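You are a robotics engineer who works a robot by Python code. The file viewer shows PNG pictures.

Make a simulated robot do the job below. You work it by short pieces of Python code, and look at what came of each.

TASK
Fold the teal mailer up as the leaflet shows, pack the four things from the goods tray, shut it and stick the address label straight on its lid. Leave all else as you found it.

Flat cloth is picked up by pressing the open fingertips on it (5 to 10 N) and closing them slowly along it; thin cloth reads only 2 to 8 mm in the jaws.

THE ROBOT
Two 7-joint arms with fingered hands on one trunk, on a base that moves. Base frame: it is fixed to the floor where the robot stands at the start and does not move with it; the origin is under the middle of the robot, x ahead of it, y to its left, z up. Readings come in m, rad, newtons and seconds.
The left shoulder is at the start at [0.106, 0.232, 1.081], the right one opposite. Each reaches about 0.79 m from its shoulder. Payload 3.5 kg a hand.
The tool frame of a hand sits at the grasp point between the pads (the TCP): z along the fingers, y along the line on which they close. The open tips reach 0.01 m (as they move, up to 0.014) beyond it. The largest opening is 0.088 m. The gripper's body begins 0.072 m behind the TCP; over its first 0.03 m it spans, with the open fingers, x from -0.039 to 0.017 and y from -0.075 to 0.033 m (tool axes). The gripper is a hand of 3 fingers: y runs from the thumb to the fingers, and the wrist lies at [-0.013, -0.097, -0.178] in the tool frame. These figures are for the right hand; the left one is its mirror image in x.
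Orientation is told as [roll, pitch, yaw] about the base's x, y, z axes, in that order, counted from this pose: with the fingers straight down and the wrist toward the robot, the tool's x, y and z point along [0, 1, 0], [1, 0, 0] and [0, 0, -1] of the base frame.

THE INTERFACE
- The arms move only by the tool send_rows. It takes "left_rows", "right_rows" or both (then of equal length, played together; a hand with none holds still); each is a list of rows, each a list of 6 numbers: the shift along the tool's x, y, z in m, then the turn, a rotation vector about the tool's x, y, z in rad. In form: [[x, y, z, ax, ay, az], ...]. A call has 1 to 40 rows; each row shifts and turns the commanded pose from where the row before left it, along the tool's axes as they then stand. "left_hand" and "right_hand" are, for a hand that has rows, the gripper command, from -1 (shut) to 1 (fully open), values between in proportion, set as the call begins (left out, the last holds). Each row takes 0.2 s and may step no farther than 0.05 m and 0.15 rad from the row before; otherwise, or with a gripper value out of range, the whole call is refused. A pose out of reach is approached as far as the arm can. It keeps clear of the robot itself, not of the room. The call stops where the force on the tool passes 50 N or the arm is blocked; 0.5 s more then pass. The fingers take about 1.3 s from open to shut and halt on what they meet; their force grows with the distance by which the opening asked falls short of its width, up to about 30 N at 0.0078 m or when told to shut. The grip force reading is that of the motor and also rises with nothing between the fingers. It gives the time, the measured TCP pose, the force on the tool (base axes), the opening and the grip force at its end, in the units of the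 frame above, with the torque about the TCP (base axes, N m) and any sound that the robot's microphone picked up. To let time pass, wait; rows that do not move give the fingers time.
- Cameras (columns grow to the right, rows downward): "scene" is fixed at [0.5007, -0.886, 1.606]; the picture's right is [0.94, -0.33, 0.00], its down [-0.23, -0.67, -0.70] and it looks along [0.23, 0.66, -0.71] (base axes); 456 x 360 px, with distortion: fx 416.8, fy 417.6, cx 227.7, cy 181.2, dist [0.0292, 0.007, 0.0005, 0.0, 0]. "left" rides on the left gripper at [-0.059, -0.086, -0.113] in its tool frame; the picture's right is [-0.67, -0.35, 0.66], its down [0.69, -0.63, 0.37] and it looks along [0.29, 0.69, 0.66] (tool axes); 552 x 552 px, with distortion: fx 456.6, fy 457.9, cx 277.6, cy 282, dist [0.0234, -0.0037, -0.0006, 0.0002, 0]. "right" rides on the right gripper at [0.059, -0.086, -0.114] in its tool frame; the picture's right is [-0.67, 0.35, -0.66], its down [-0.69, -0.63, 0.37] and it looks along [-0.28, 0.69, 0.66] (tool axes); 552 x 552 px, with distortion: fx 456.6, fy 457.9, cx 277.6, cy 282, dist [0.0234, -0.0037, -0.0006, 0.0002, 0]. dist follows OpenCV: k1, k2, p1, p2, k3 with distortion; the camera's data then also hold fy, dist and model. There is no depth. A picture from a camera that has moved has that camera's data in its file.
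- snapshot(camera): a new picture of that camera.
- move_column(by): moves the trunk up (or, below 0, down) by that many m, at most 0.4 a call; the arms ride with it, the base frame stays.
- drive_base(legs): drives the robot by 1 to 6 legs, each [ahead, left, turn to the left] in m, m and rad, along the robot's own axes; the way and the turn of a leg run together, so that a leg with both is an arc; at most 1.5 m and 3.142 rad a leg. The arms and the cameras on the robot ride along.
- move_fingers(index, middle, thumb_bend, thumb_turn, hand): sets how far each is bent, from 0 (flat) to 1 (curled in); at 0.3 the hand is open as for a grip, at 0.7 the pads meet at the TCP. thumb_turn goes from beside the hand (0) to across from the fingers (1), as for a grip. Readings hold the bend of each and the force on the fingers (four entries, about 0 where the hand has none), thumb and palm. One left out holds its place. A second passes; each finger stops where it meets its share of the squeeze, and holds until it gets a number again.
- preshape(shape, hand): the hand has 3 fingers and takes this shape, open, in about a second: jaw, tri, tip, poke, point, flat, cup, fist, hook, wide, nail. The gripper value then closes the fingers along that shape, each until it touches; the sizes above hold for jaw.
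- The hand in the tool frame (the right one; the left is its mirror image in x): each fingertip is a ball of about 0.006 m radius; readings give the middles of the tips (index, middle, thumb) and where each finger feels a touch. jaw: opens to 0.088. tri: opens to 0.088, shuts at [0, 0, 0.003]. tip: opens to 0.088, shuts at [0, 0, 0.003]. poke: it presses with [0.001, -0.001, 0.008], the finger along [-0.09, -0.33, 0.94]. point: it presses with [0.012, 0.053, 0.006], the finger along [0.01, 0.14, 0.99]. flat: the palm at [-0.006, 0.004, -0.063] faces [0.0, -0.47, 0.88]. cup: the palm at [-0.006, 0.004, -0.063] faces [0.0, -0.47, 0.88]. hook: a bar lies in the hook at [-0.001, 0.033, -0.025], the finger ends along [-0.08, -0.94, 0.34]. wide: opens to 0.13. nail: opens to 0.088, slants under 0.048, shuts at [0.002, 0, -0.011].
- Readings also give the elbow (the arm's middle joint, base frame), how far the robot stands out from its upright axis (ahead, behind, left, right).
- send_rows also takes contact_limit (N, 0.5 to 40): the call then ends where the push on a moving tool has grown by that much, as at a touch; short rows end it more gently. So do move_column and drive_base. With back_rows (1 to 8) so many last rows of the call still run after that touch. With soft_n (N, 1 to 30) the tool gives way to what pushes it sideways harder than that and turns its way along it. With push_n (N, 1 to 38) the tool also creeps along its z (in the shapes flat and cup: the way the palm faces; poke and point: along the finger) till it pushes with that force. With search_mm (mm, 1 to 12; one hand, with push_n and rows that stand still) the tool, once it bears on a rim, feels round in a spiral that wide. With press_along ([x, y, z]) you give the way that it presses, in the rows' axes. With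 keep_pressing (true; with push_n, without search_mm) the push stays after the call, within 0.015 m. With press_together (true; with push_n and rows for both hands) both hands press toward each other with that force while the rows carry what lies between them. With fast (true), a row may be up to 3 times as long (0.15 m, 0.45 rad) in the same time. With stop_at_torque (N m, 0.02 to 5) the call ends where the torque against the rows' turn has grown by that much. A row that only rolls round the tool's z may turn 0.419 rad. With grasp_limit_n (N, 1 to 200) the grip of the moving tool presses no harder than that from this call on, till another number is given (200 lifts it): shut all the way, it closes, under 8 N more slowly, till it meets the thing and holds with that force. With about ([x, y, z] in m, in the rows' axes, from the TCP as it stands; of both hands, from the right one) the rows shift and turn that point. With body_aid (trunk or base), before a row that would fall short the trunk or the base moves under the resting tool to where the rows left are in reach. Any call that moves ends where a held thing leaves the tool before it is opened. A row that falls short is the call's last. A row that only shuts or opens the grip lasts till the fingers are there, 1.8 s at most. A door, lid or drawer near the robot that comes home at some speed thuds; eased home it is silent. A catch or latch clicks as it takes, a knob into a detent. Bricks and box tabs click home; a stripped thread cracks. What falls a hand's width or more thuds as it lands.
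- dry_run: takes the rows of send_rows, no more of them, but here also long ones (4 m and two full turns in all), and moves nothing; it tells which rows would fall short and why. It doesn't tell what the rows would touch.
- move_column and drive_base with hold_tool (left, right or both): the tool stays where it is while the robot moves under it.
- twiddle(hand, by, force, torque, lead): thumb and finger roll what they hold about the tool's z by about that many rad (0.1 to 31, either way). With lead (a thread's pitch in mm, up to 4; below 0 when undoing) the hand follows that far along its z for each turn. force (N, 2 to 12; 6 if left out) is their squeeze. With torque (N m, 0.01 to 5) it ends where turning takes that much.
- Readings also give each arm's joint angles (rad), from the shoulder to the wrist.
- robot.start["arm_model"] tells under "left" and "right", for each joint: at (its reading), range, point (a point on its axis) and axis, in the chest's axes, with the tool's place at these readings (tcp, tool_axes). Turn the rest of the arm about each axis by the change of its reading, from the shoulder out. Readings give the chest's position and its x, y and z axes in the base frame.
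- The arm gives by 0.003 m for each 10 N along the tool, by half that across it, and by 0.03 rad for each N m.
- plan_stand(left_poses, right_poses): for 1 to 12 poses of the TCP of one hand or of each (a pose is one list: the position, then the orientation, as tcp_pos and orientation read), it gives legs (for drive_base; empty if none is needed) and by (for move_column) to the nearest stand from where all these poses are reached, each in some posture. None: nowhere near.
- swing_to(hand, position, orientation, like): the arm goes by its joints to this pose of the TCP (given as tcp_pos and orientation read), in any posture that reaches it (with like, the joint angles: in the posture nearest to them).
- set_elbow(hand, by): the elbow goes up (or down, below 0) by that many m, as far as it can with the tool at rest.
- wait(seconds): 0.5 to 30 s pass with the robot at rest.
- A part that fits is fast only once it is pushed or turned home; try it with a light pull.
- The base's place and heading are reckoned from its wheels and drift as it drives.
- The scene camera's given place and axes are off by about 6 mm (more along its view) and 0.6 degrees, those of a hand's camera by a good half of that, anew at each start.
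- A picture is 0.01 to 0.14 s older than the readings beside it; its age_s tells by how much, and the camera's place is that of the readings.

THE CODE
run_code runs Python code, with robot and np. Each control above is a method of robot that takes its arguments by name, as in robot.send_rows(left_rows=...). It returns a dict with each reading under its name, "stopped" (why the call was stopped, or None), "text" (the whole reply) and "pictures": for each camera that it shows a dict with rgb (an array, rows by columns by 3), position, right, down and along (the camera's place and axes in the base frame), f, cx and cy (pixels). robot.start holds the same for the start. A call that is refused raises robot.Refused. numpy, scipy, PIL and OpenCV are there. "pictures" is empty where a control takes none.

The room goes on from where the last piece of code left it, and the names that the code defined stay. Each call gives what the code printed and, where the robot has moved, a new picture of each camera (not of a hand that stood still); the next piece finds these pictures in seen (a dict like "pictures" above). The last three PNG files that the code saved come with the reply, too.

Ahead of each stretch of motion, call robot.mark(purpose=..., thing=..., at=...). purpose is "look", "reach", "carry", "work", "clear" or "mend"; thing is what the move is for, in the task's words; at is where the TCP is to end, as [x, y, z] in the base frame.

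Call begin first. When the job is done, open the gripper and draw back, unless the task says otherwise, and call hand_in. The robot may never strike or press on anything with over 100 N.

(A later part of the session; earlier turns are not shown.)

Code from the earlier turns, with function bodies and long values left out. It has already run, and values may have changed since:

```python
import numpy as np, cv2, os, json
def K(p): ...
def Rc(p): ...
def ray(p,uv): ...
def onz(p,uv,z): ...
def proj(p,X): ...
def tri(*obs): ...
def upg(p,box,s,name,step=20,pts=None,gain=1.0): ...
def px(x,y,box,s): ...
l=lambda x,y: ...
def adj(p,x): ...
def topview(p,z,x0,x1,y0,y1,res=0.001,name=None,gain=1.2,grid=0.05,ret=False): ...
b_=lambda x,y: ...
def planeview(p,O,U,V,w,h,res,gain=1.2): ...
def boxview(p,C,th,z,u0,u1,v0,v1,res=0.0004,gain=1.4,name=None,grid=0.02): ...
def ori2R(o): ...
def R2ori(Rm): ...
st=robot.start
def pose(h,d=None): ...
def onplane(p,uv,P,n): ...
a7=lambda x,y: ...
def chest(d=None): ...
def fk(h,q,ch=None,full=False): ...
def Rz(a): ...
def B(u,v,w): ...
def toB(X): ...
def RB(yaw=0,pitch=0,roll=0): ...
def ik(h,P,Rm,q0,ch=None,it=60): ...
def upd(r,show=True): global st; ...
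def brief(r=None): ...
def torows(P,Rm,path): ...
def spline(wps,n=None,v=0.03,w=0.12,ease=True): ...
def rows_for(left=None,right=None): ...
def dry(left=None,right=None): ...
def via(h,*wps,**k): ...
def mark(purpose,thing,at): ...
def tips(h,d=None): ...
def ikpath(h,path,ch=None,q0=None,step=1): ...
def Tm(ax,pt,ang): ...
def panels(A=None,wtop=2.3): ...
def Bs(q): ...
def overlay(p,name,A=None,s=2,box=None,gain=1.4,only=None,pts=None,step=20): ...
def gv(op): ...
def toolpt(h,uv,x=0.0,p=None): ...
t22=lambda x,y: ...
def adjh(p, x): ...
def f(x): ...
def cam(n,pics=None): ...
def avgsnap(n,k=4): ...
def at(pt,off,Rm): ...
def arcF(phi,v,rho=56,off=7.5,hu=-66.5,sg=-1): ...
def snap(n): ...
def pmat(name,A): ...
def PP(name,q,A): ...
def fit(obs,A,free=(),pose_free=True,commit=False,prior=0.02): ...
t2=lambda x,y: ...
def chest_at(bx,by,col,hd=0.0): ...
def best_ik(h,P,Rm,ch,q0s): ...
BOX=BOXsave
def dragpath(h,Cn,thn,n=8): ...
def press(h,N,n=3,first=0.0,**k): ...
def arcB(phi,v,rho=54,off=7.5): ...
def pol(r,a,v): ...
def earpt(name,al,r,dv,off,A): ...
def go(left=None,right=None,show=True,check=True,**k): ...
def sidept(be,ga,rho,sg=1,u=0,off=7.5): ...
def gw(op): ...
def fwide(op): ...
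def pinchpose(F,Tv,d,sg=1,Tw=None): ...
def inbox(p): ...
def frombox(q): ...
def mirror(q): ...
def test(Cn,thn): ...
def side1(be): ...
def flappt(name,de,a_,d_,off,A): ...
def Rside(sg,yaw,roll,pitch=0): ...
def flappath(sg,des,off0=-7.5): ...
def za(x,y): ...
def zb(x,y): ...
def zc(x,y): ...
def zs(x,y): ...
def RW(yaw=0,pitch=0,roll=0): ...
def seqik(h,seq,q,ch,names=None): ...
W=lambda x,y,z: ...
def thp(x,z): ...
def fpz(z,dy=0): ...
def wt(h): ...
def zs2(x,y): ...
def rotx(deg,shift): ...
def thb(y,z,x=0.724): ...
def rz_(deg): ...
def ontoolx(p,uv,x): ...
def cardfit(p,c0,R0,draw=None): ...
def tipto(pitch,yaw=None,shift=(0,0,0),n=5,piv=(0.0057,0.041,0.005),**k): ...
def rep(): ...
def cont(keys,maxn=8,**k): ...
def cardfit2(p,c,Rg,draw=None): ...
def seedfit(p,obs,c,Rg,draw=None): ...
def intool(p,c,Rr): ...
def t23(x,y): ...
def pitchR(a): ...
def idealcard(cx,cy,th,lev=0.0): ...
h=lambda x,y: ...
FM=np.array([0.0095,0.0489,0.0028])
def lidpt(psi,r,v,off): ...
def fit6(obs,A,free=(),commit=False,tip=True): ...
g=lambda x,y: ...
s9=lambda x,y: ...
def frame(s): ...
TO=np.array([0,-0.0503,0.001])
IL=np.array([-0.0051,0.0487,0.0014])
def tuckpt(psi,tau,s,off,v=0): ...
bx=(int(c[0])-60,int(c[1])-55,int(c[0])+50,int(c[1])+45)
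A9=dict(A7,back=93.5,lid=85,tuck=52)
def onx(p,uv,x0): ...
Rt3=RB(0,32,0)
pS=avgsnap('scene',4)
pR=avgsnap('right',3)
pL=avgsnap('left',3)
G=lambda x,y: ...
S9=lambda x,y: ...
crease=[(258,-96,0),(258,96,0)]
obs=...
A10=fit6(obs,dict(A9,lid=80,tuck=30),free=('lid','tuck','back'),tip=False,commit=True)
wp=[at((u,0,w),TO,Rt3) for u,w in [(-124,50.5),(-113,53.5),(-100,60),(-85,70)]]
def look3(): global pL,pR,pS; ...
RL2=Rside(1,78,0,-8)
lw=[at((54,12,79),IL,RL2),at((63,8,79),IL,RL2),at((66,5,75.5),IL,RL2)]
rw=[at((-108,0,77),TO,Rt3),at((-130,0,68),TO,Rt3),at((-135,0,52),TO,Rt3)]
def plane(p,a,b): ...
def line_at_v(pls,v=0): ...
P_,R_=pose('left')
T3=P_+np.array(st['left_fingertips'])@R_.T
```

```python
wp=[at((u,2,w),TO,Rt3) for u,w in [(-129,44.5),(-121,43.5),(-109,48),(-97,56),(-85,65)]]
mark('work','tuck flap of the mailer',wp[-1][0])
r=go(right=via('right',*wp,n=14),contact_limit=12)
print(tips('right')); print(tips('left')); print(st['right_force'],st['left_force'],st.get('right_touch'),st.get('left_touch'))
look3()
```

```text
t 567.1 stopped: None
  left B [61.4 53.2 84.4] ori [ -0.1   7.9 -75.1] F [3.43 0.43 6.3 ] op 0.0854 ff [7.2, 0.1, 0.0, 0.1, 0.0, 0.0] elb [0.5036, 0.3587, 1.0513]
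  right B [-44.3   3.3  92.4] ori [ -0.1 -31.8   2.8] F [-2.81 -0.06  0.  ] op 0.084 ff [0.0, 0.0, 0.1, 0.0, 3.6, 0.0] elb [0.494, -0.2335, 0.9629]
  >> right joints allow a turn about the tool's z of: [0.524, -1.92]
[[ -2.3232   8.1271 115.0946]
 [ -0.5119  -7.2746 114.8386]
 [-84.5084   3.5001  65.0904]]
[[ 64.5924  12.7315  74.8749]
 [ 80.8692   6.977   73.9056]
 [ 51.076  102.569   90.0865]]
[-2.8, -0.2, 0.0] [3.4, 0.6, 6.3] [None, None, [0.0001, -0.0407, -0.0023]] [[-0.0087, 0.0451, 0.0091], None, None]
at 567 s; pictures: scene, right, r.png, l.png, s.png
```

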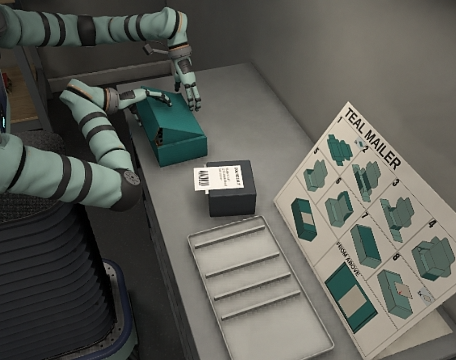

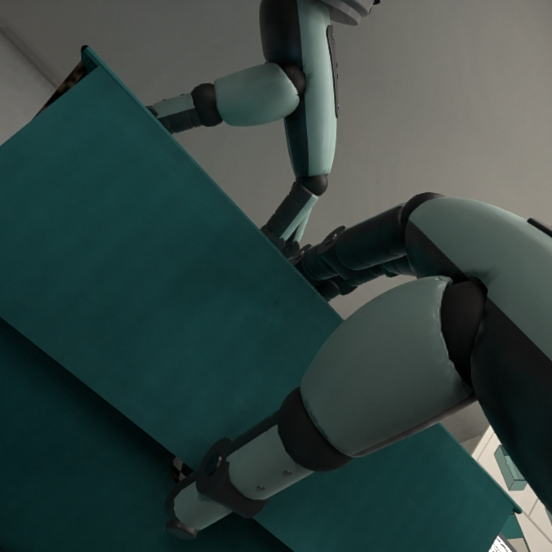

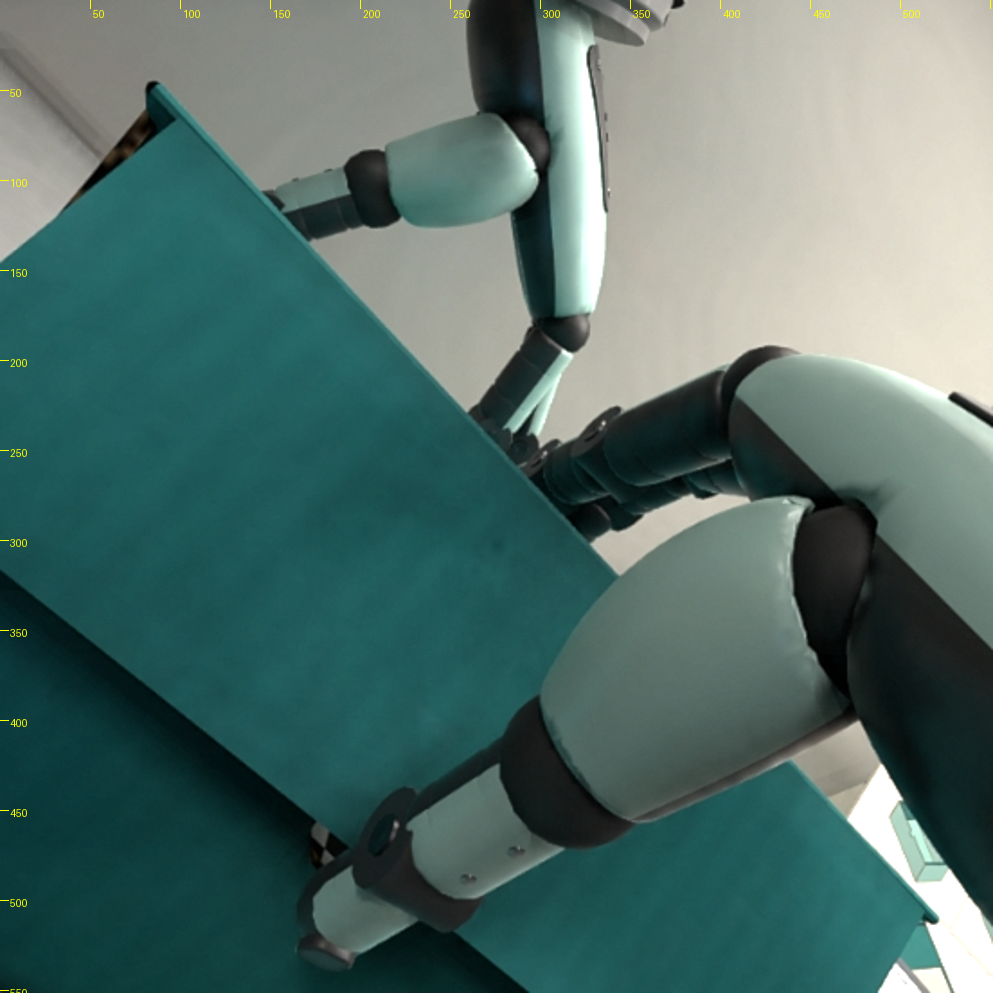

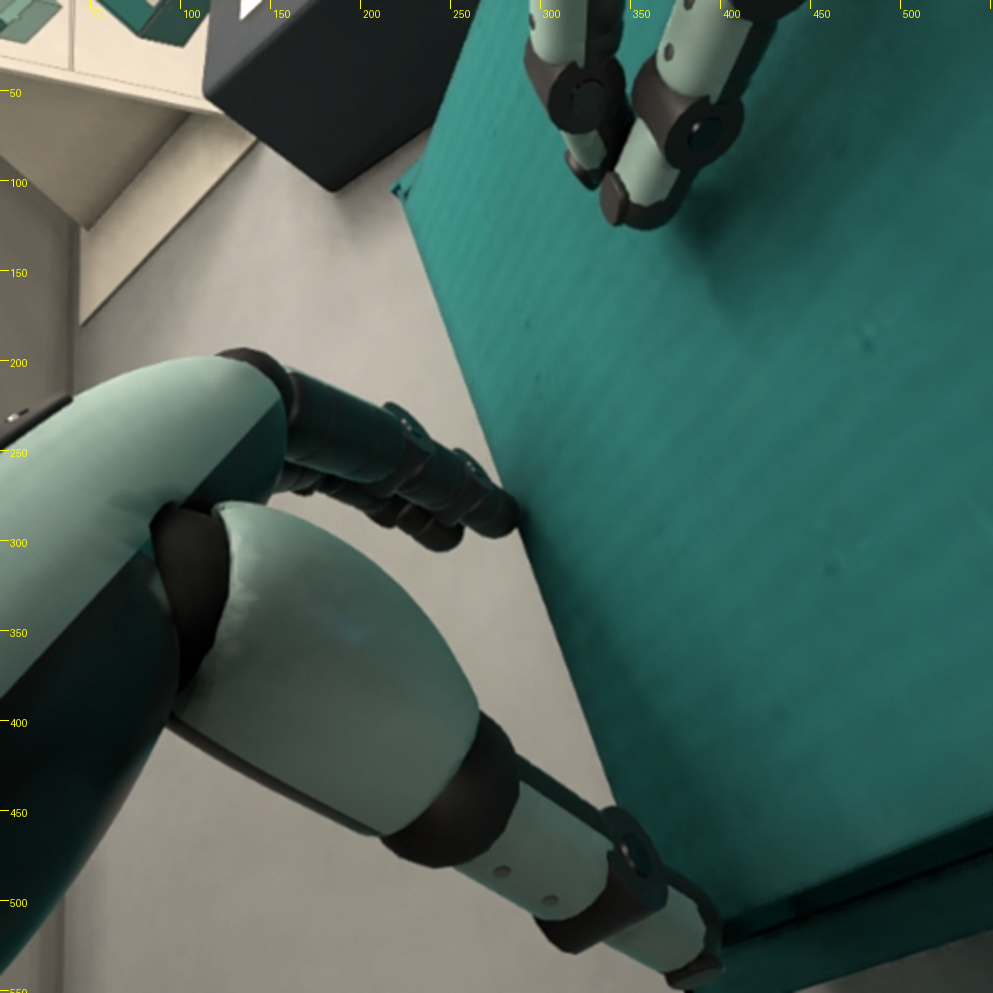

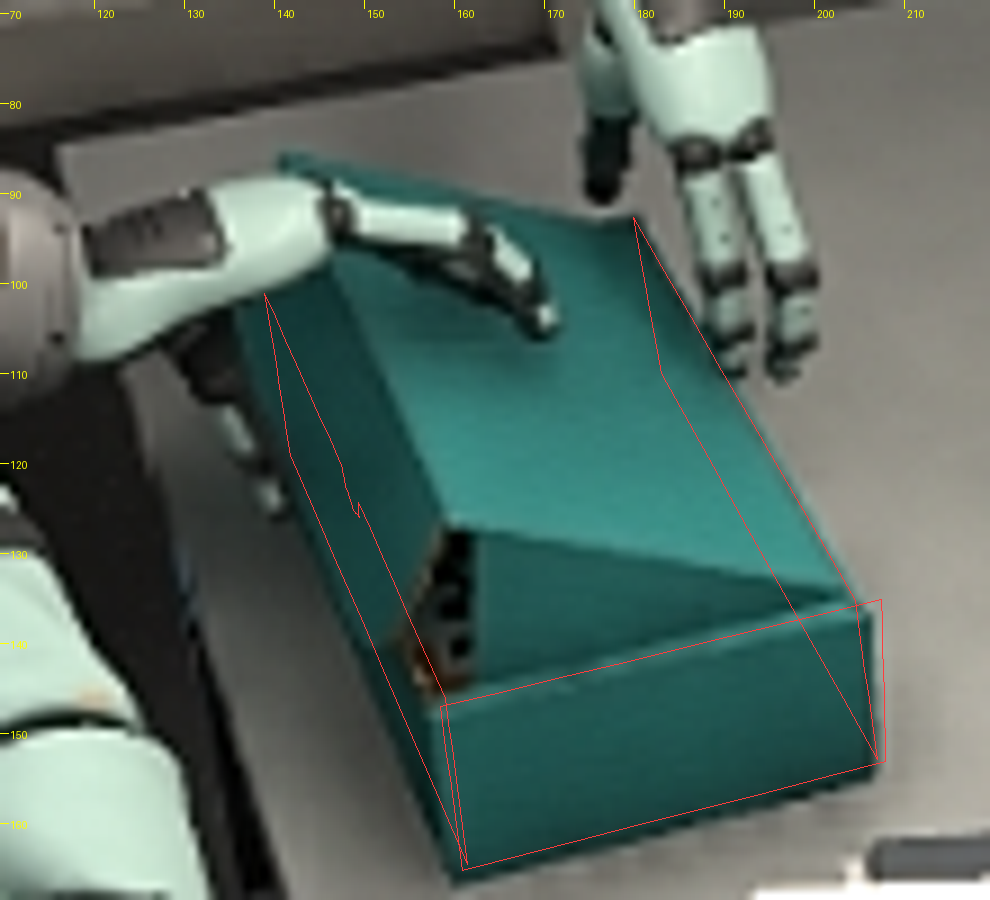

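```python
wp=[at((u,v,w),TO,Rt3) for u,v,w in [(-77,1.5,69.5),(-70,1,70.5),(-63.5,1,70.5)]]
mark('work','tuck flap of the mailer',wp[-1][0])
r=go(right=via('right',*wp,n=7),contact_limit=8)
print(tips('right')); print(tips('left')); print(st['right_force'],st['left_force'],st.get('right_touch'),st.get('left_touch'))
P_,R_=pose('right'); print('touch',toB(P_+R_@np.array(st['right_touch'][2])))
look3()
```

```text
t 569.0 stopped: None
  left B [61.1 53.7 84.4] ori [ -0.1   7.9 -75.1] F [4.12 0.4  9.  ] op 0.0852 ff [9.0, 0.1, 0.1, 0.0, 0.0, 0.1] elb [0.5072, 0.3626, 1.0513]
  right B [-20.4   1.9  96.8] ori [ -0.1 -31.9   2.7] F [-2.91  1.84  1.  ] op 0.0851 ff [0.0, 0.1, 0.0, 0.0, 2.8, 0.0] elb [0.5059, -0.2392, 0.9792]
  >> right joints allow a turn about the tool's z of: [0.698, -1.92]
[[ 21.4954   6.5842 119.5825]
 [ 23.2846  -8.82   119.3171]
 [-66.8717   2.1341  69.2718]]
[[ 64.3122  13.1456  74.8749]
 [ 80.5891   7.3911  73.9056]
 [ 50.7958 102.9831  90.0865]]
[-3.0, 1.7, 1.0] [4.1, 0.6, 9.0] [None, None, [0.0024, -0.0363, -0.0108]] [[-0.0076, 0.0461, 0.0087], None, None]
touch [-56.9173   4.3272  86.7758]
at 569 s; pictures: scene, right, r.png, l.png, s.png
```

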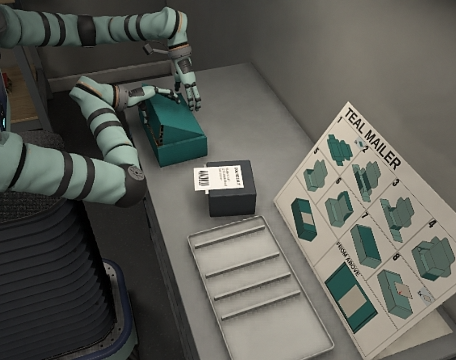

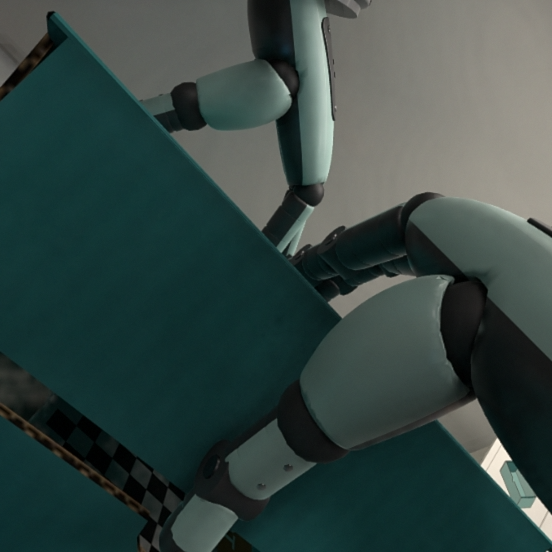

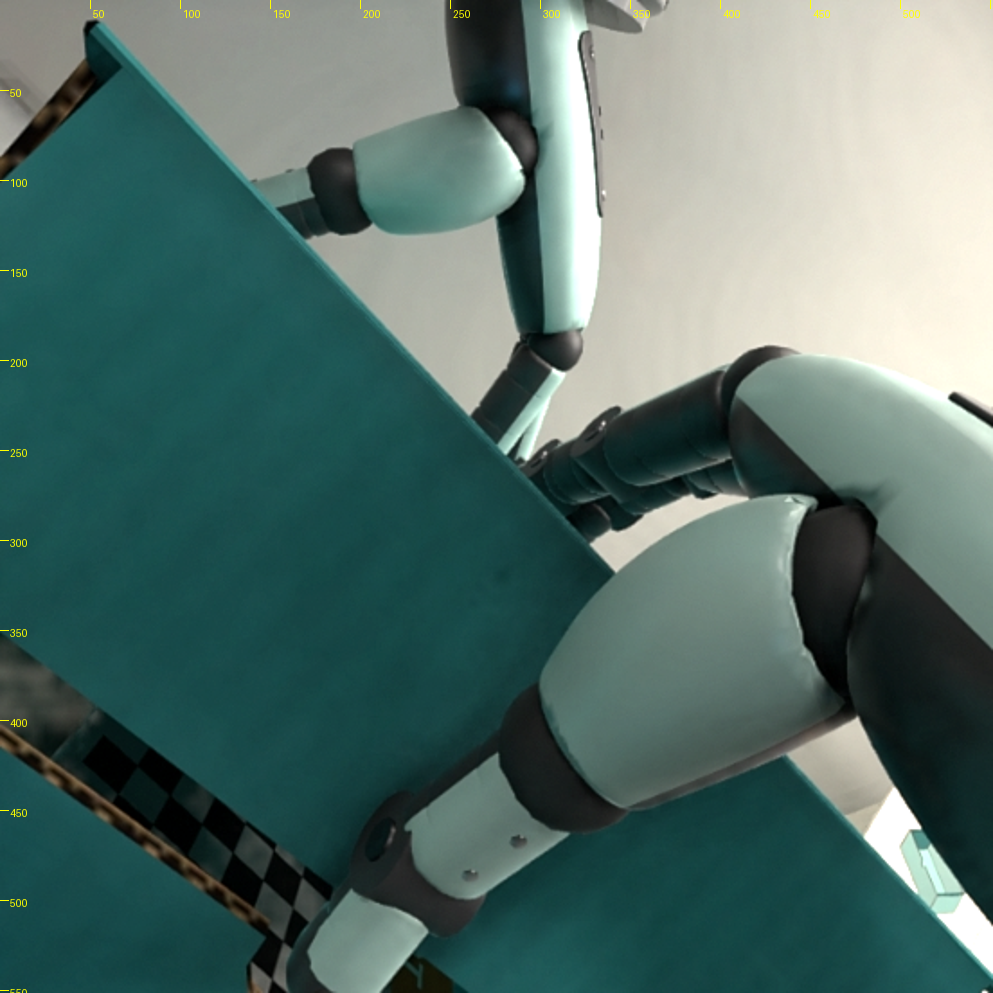

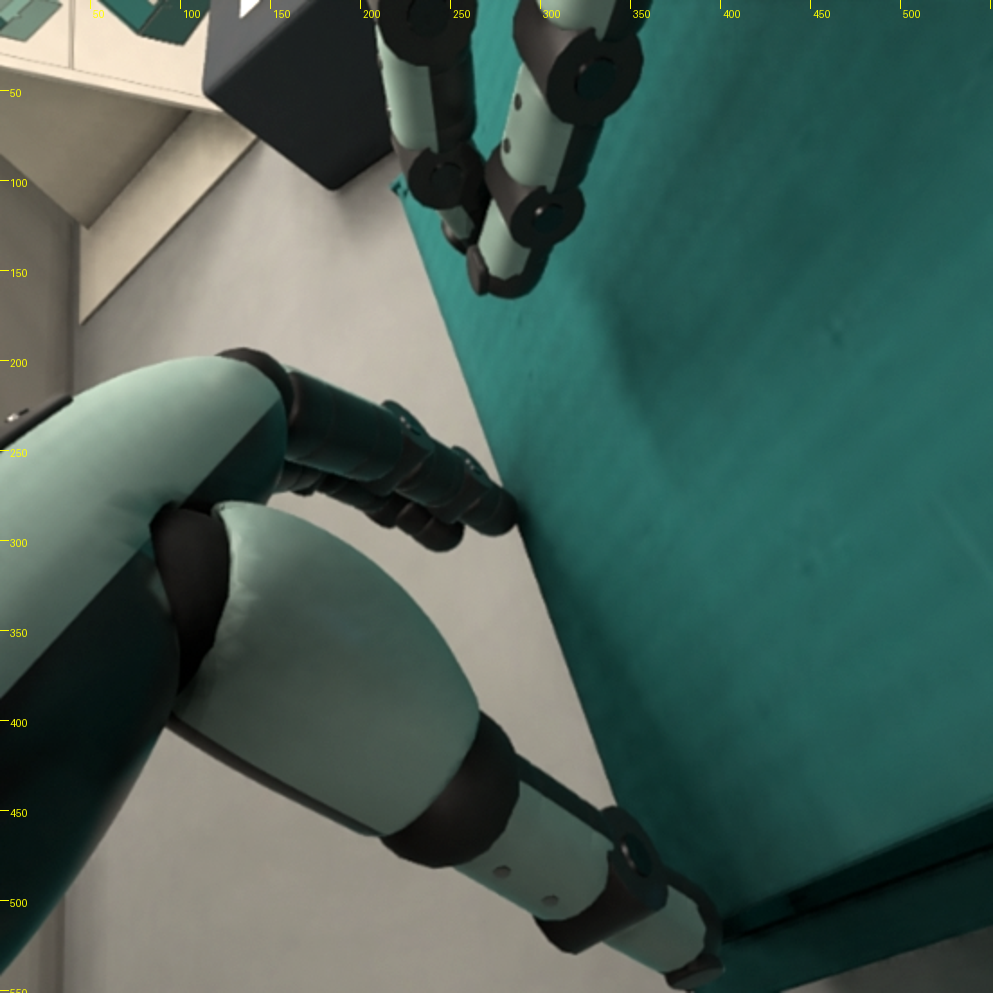

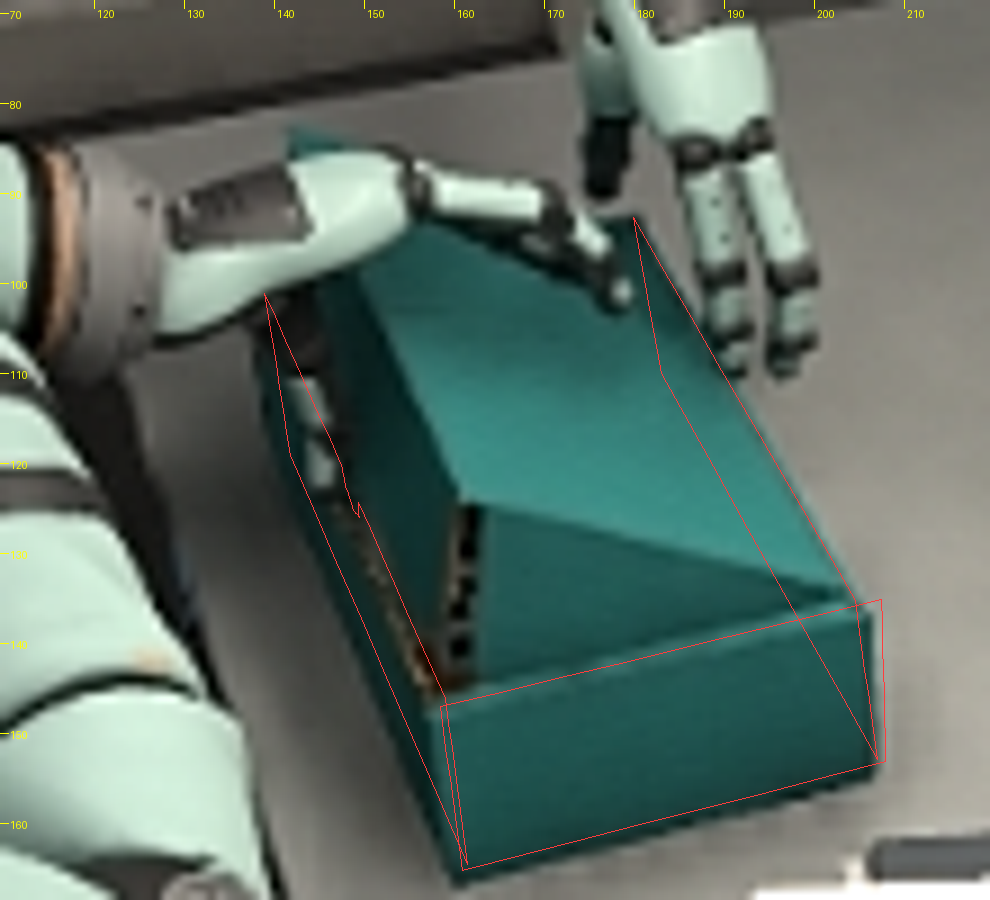

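```python
edgeo=[(317,-80,0),(317,80,0)]; ftop=[(-131,-100,2.3),(-131,100,2.3)]; ftopo=[(-131,-100,0),(-131,100,0)]
obs=[(pR,'tuck',edgeo,G(2,632)),(pR,'tuck',edgeo,G(180,772)),(pR,'tuck',edgeo,G(330,888)),(pR,'tuck',edgeo,G(440,978)),
     (pR,'lid',crease,G(200,137)),(pR,'lid',crease,G(470,417)),(pR,'lid',crease,G(900,878)),
     (pR,'lid',(258,101.5,0),G(99,22)),
     (pR,'front',ftop,G(2,722)),(pR,'front',ftop,G(262,918)),(pR,'front',ftopo,G(2,743)),(pR,'front',ftopo,G(255,935)),
     (pR,'front',(-131,10,1.15),G(268,930)),
     (pL,'lid',(131,-101.5,0),G(402,200)),
     (pS,'lid',(258,-101.5,0),S9(463,497)),(pS,'lid',(258,101.5,0),S9(290,127)),(pS,'sR',(67.5,-112.5,0),S9(877,772)),(pS,'sR',(-67.5,-112.5,0),S9(453,885))]
A11=fit6(obs,dict(A10,lid=55,tuck=108),free=('lid','tuck','back','front'),tip=False)
print(PP('tuck',(317,0,0),A11),PP('tuck',(258,0,0),A11),PP('front',(-131,0,2.3),A11),PP('dL',(233,157,1),A11))
print(line_at_v([plane(pR,G(2,722),G(262,918)),plane(pS,S9(350,530),S9(425,690))]))
```

```text
shift [-2.39  0.96  0.01] tip 0.0 {'lid': np.float64(57.0), 'tuck': np.float64(107.7), 'back': np.float64(91.7), 'front': np.float64(94.2)} res [ 1.8  0.1 -0.3 -2.  -1.3  1.1 -0.9  0.5  2.4  2.6  0.   1.2 -2.3 -2.  -1.6  4.   0.1  1.8 -2.2  1.2 -1.8  0.3 -0.7  0.4 -1.1]
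[-59.0232   0.      74.7031] [-45.1962   0.     132.06  ] [-60.7916   0.      65.5547] [-51.174   94.4531  71.7283]
[-73.1319   0.      74.4151]
at 569 s; pictures: none, as the robot has not moved
```

```python
def at_w(pl,w,v):
    n,d=pl; ev=Rz(BOX['th'])[:,1]
    return toB(np.linalg.solve(np.array([n,ev,[0,0,1]]),[d,ev@B(0,v,0),B(0,0,w)[2]]))
pw=plane(pR,G(2,722),G(262,918)); pe=plane(pR,G(2,632),G(440,978)); pc=plane(pR,G(99,22),G(900,878))
for v in(0,50):
  for w in (64,65.8,68): print('wall',at_w(pw,w,v).round(1))
  for w in (72,75,78): print('edge',at_w(pe,w,v).round(1))
  for w in (129,132,135): print('crease',at_w(pc,w,v).round(1))
upg(pS,(140,110,185,160),20,'s.png',step=5,gain=1.8)
```

```text
wall [-61.7  -0.   64. ]
wall [-63.7  -0.   65.8]
wall [-66.1  -0.   68. ]
edge [-58.6  -0.   72. ]
edge [-62.4  -0.   75. ]
edge [-66.1  -0.   78. ]
crease [-21.1  -0.  129. ]
crease [-40.6  -0.  132. ]
crease [-60.1  -0.  135. ]
wall [-60.5  50.   64. ]
wall [-62.5  50.   65.8]
wall [-64.9  50.   68. ]
edge [-57.5  50.   72. ]
edge [-61.3  50.   75. ]
edge [-65.  50.  78.]
crease [-19.9  50.  129. ]
crease [-39.4  50.  132. ]
crease [-59.  50. 135.]
at 569 s; pictures: s.png
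```

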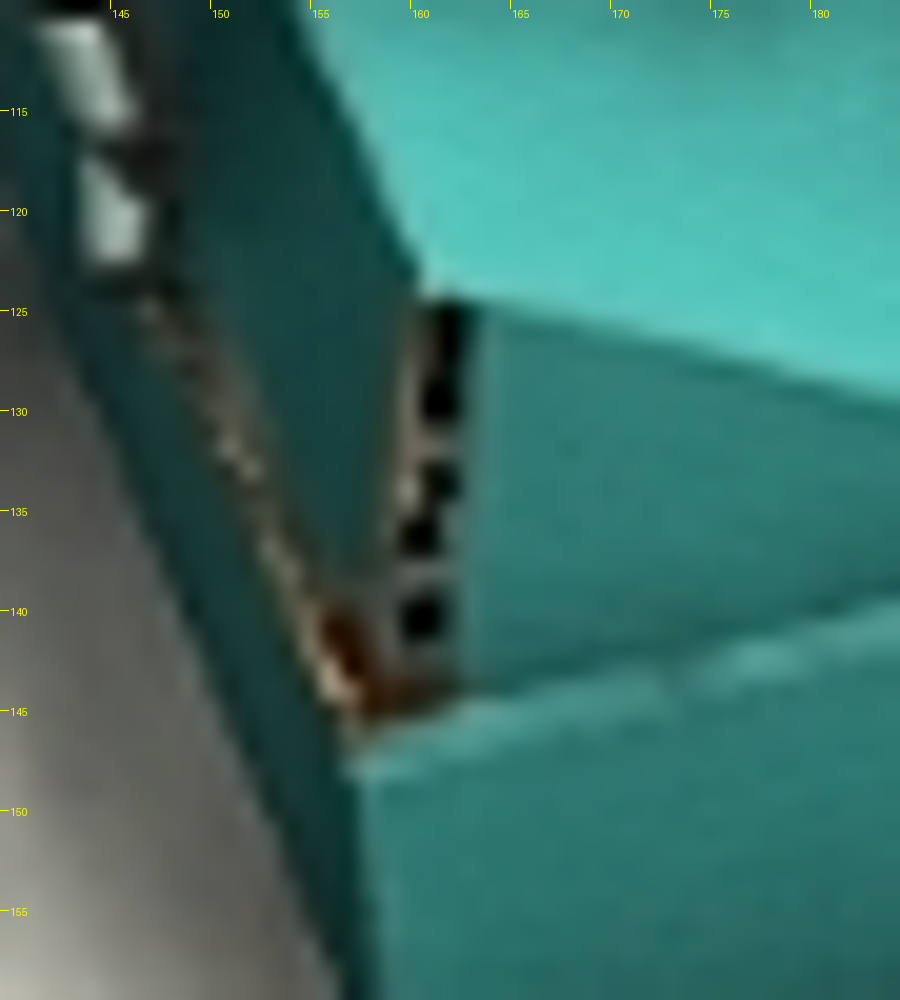

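```python
P_,R_=pose('right'); Pn=P_+Rz(BOX['th'])@np.array([0.0042,0,-0.002])
mark('work','tuck flap of the mailer',Pn)
r=go(right=via('right',(Pn,R_),n=2),grasp_limit_n=14)
P_,R_=pose('right'); print('touch',toB(P_+R_@np.array(st['right_touch'][2])))
r=upd(robot.move_fingers(hand='right',index=0.58,middle=0.59))
print(tips('right')); print(tips('left')); print(st['right_force'],st['left_force'],st.get('right_touch'),st.get('left_touch'),st['right_bend'])
look3()
```

```text
t 570.1 stopped: None
  left B [61.2 53.5 84.3] ori [ -0.1   7.9 -74.9] F [ 4.79 -0.33  8.5 ] op 0.085 ff [9.0, 0.0, 0.0, 0.1, 0.1, 0.0] elb [0.5072, 0.3626, 1.0513]
  right B [-15.3   1.9  94.6] ori [ -0.1 -31.9   2.7] F [-3.55  1.17  0.  ] op 0.086 ff [0.1, 0.1, 0.0, 0.1, 3.7, 0.0] elb [0.5076, -0.2386, 0.982]
  >> right joints allow a turn about the tool's z of: [0.698, -1.92]
touch [-55.2434   3.6993  84.7924]
t 571.4 stopped: None
  left B [61.3 53.2 84.5] ori [ -0.1   7.9 -75.1] F [ 4.97 -0.64  8.4 ] op 0.0851 ff [9.2, 0.1, 0.0, 0.1, 0.0, 0.1] elb [0.5047, 0.3595, 1.0529]
  right B [-14.5   0.7  95.1] ori [ -0.1 -32.1   2.8] F [-0.76  0.84  0.7 ] op 0.0676 ff [0.0, 5.0, 0.0, 0.0, 4.7, 0.0] elb [0.5076, -0.2386, 0.982]
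[[ 19.6729   7.1649 109.2053]
 [ 10.6502  -8.9352 105.342 ]
 [-50.9697   0.3477  69.2018]]
[[ 64.4925  12.7364  74.9749]
 [ 80.7694   6.9819  74.0056]
 [ 50.9761 102.5739  90.1865]]
[-0.8, 0.8, 0.7] [5.0, -0.4, 8.4] [None, [-0.01, 0.0239, 0.006], [0.0007, -0.0398, -0.0031]] [[-0.0082, 0.045, 0.0081], None, None] [0.39, 0.5, 0.38, 0.98]
at 571 s; pictures: scene, right, r.png, l.png, s.png
```

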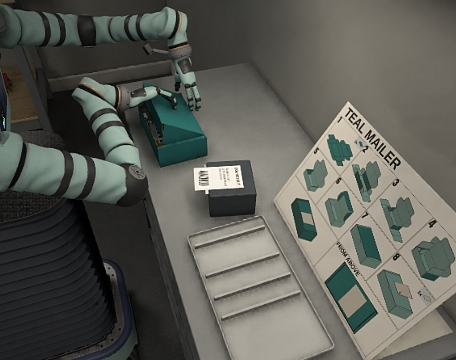

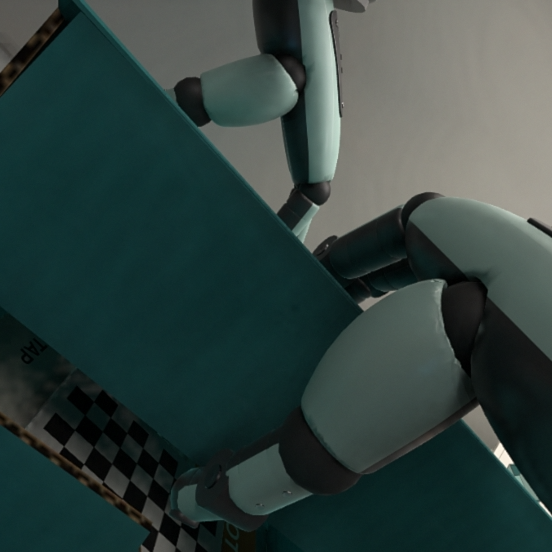

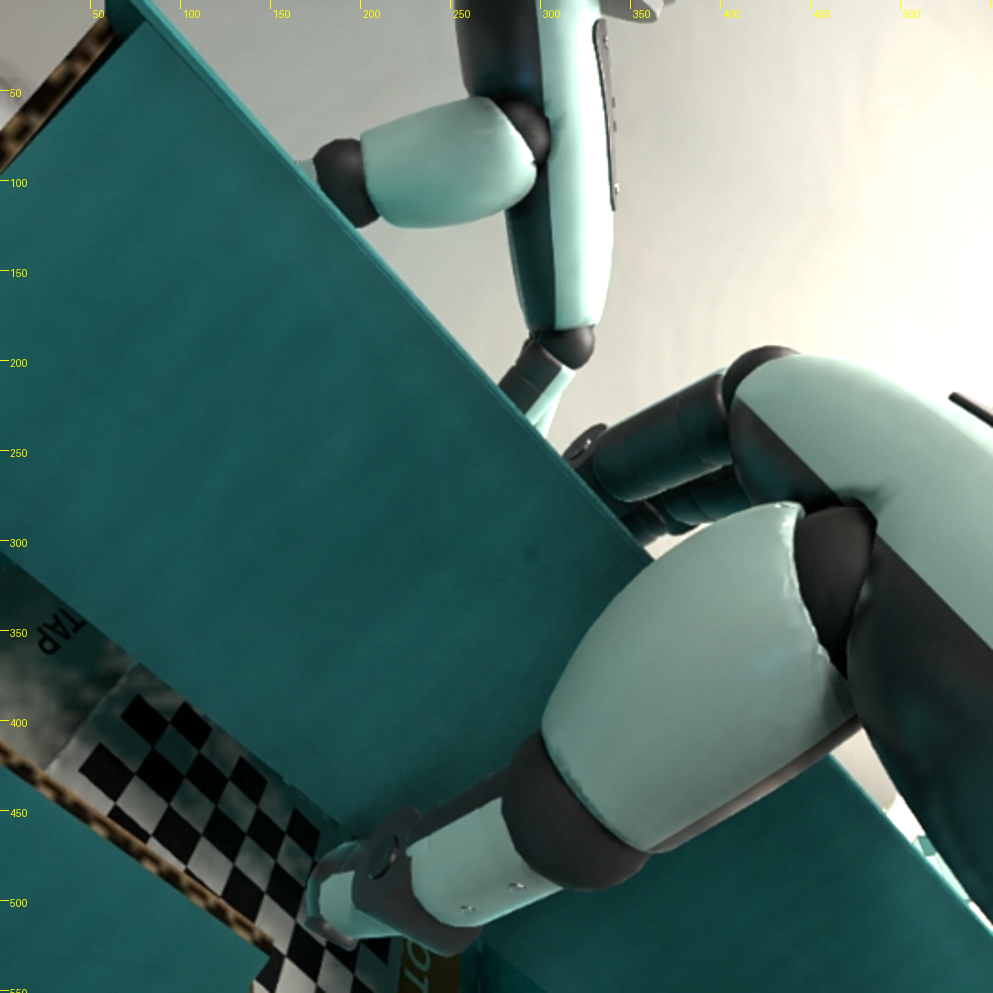

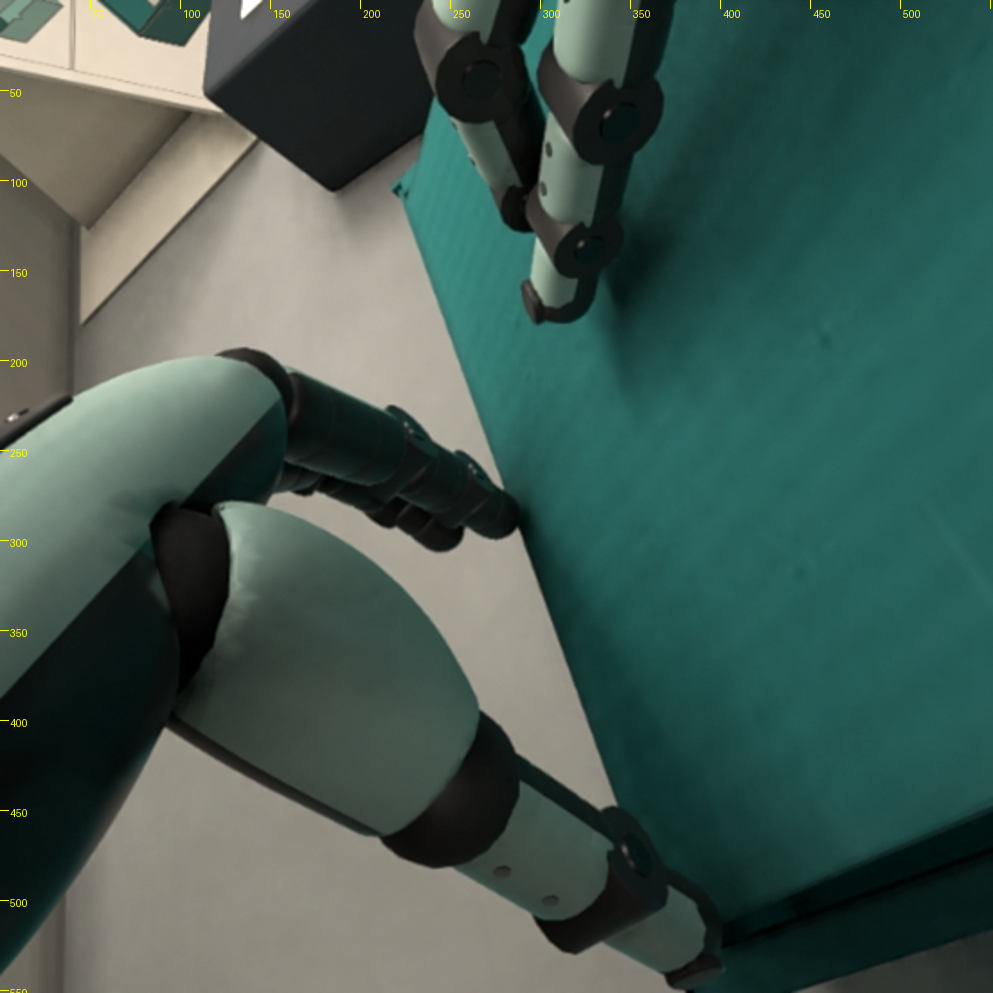

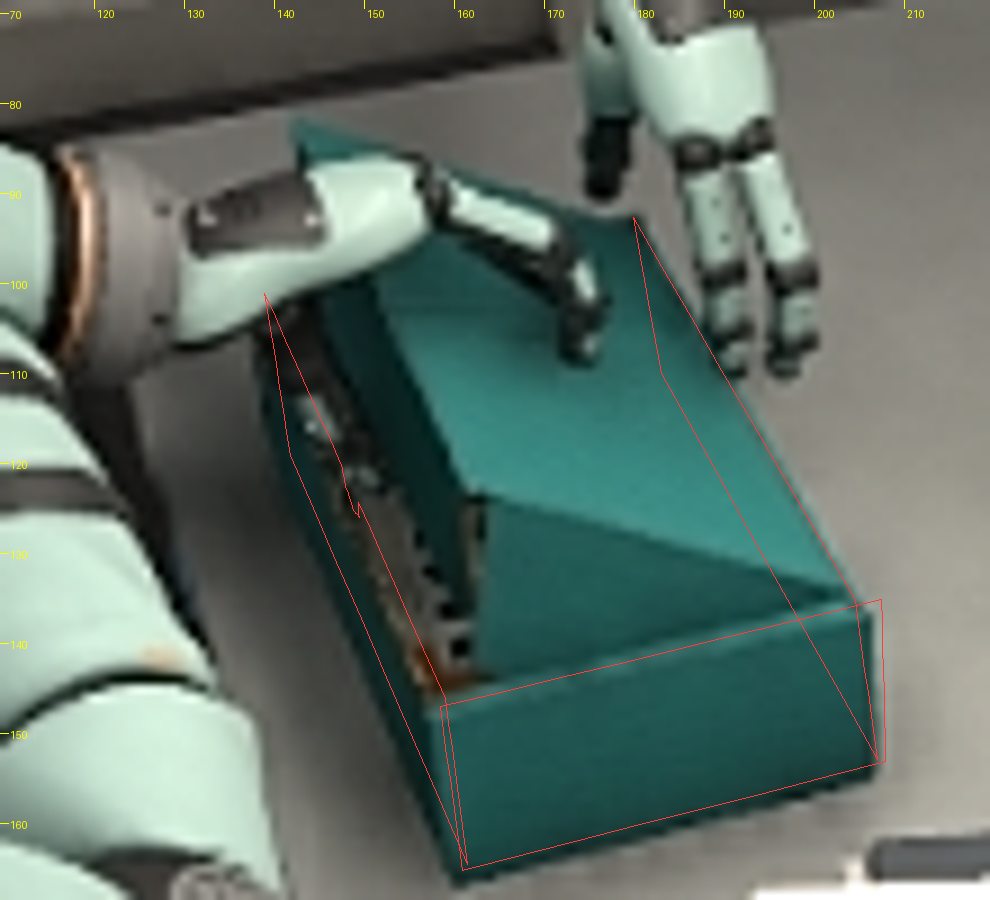

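```python
P_,R_=pose('right'); tb=np.array(st['right_fingertips'][2]); t0=tips('right')[2]
tg=at((t0[0]+0.5,0.5,t0[2]+2.5),tb,RB(0,35,0))
mark('work','tuck flap of the mailer',tg[0])
r=go(right=via('right',tg,n=2),grasp_limit_n=200)
r=upd(robot.move_fingers(hand='right',thumb_bend=0.29))
print(tips('right'),st.get('right_touch'),st['right_bend'])
P_,R_=pose('right'); print('touch',toB(P_+R_@np.array(st['right_touch'][2])))
look3()
```

```text
t 573.0 stopped: None
  left B [61.5 52.8 84.3] ori [ -0.1   7.9 -75.1] F [3.83 0.51 8.7 ] op 0.0844 ff [9.1, 0.1, 0.1, 0.1, 0.0, 0.0] elb [0.5047, 0.3595, 1.0529]
  right B [-15.4   1.3  98.9] ori [ -0.2 -35.1   2.8] F [ 0.06 -0.8  -1.  ] op 0.0564 ff [0.9, 1.8, 0.1, 0.0, 3.5, 0.0] elb [0.5069, -0.2411, 0.983]
  >> right joints allow a turn about the tool's z of: [0.698, -2.094]
t 574.0 stopped: None
  left B [61.4 53.6 84.3] ori [ -0.1   7.9 -74.9] F [ 4.49 -0.22  8.6 ] op 0.0854 ff [9.4, 0.0, 0.0, 0.0, 0.0, 0.0] elb [0.5047, 0.3595, 1.0529]
  right B [-17.7   2.8  99.7] ori [  0.  -35.1   2.8] F [-2.69  2.33  0.  ] op 0.0601 ff [0.2, 0.4, 0.0, 0.0, 2.7, 0.1] elb [0.5105, -0.2408, 0.98]
[[  7.1628   8.7371 111.201 ]
 [  6.1601  -6.8633 111.5929]
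 [-55.8313  -1.6849  71.6255]] [None, [-0.0103, 0.0209, 0.0062], [-0.0031, -0.0424, -0.0037]] [0.5, 0.51, 0.38, 1.0]
touch [-54.5788  -0.2844  78.3694]
at 574 s; pictures: scene, right, r.png, l.png, s.png
```

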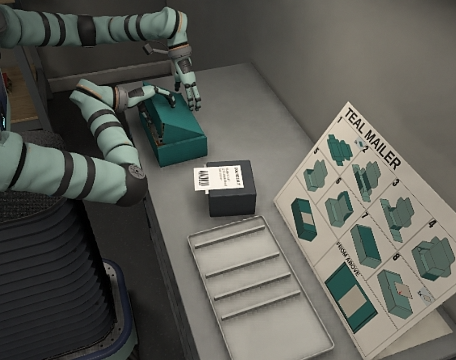

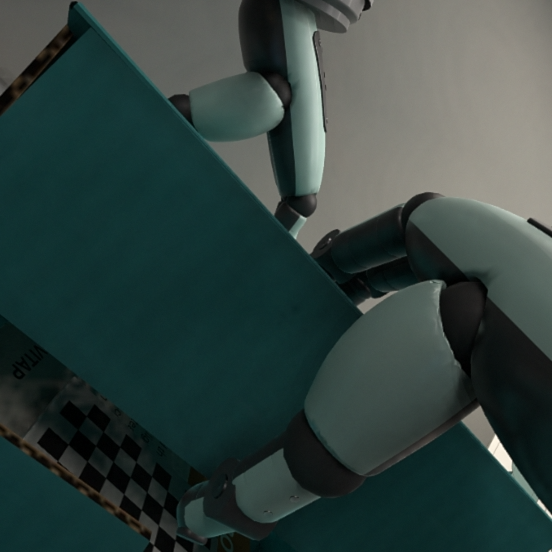

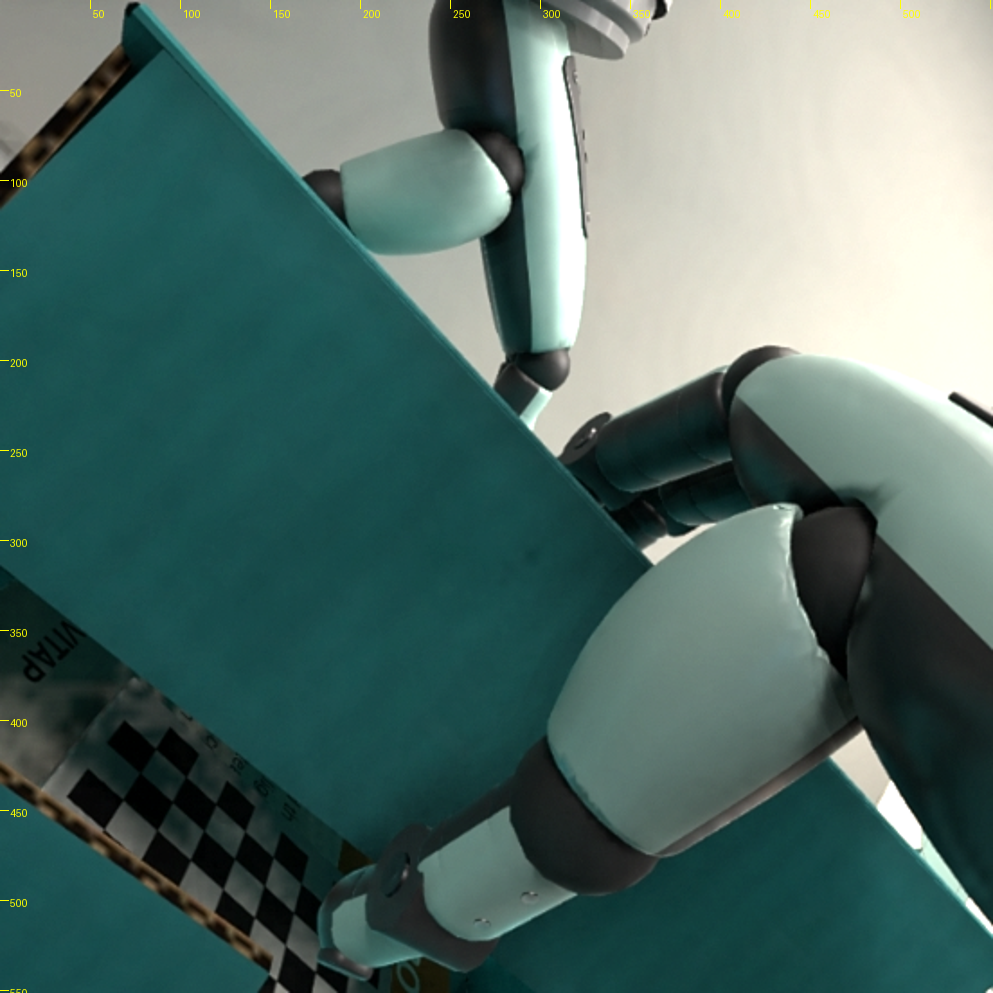

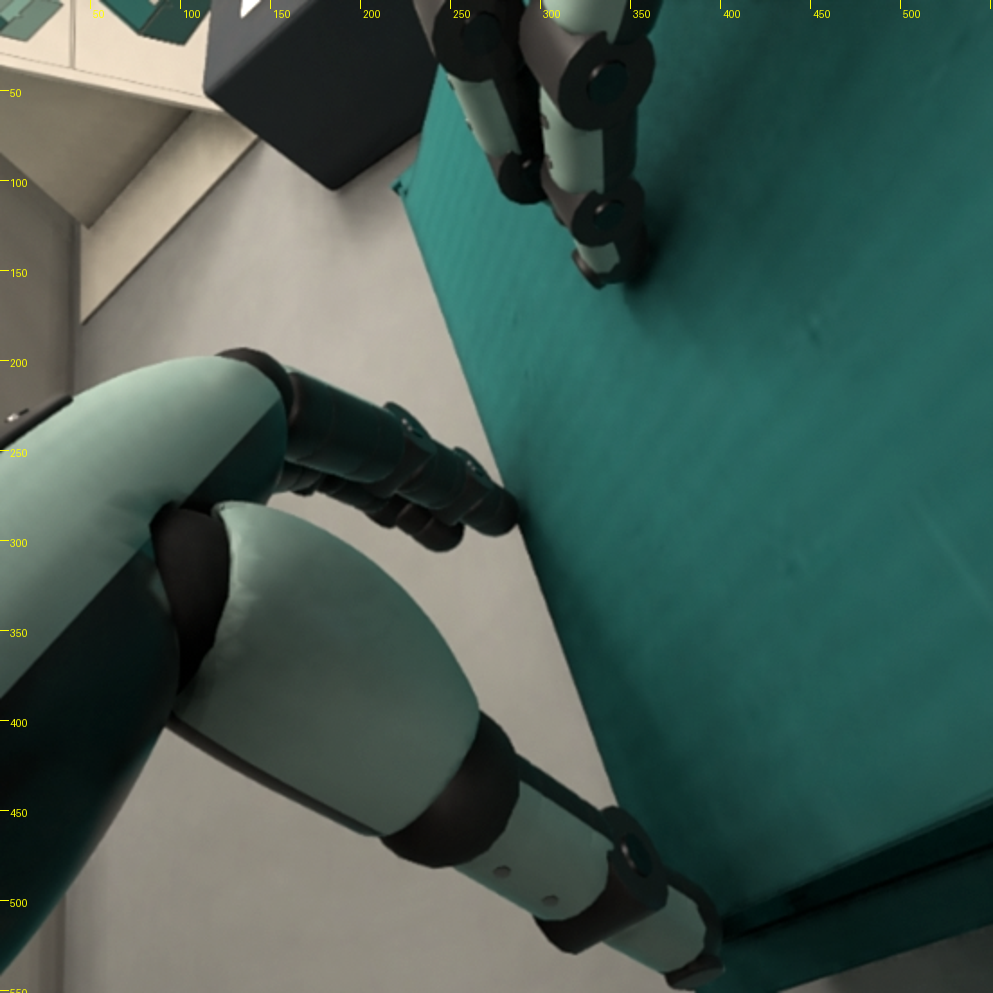

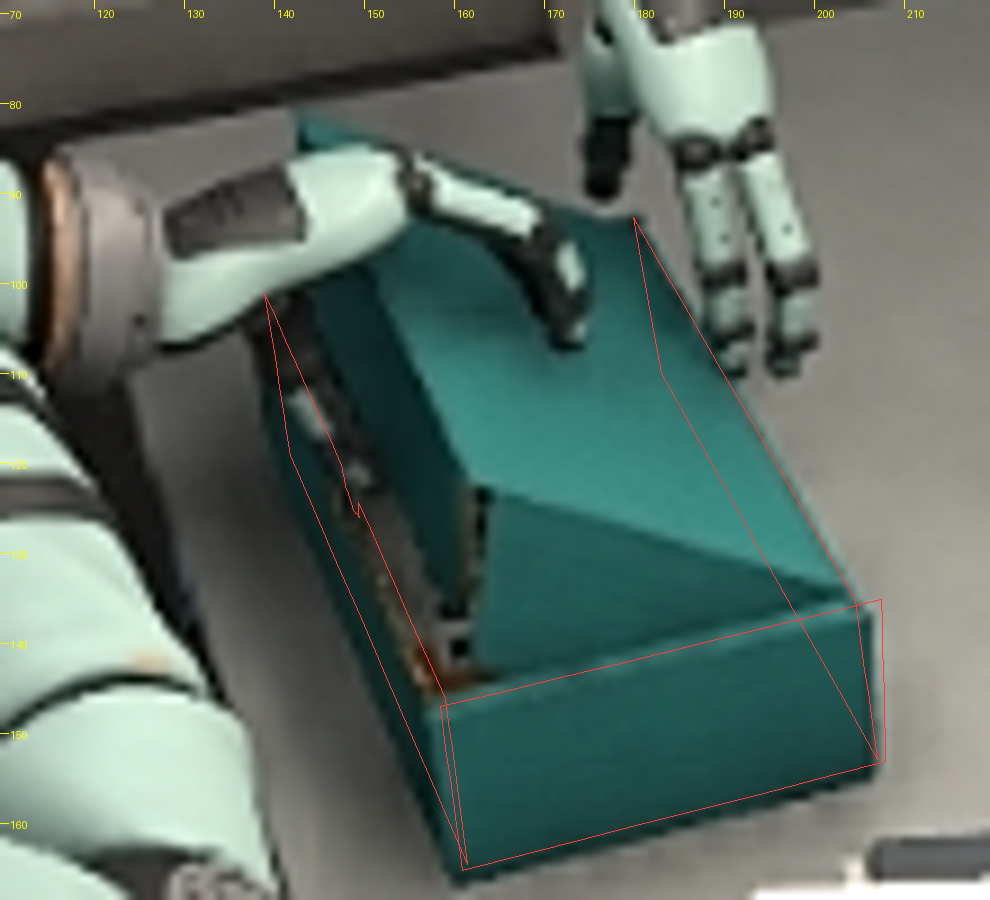

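```python
r=upd(robot.move_fingers(hand='right',index=0.66,middle=0.66))
print(tips('right'),st.get('right_touch'),st['right_bend'])
P_,R_=pose('right'); print('touch',[toB(P_+R_@np.array(t)).round(1) for t in st['right_touch'] if t])
look3()
```

```text
t 575.3 stopped: None
  left B [60.8 52.3 81.6] ori [ -0.2   8.1 -75.3] F [1.33 0.54 8.6 ] op 0.0854 ff [8.3, 0.0, 0.0, 0.0, 0.0, 0.0] elb [0.5037, 0.3614, 1.0514]
  right B [-15.6   1.4  99. ] ori [ -0.1 -35.1   2.7] F [ 1.79 -0.29 -0.4 ] op 0.0466 ff [4.2, 0.5, 0.0, 0.1, 3.6, 0.0] elb [0.5076, -0.2385, 0.9779]
[[ -2.9434   7.5972 102.0303]
 [ -0.7118  -9.1076 102.2949]
 [-54.1727  -3.6145  70.5464]] [[0.0063, 0.009, 0.0071], [-0.0093, 0.0107, 0.0086], [-0.0048, -0.044, 0.0028]] [0.62, 0.6, 0.34, 1.0]
touch [array([-4.2,  7.7, 98.4]), array([-1.9, -7.9, 98.1]), array([-50. ,  -3.3,  71.4])]
at 575 s; pictures: scene, right, r.png, l.png, s.png
```

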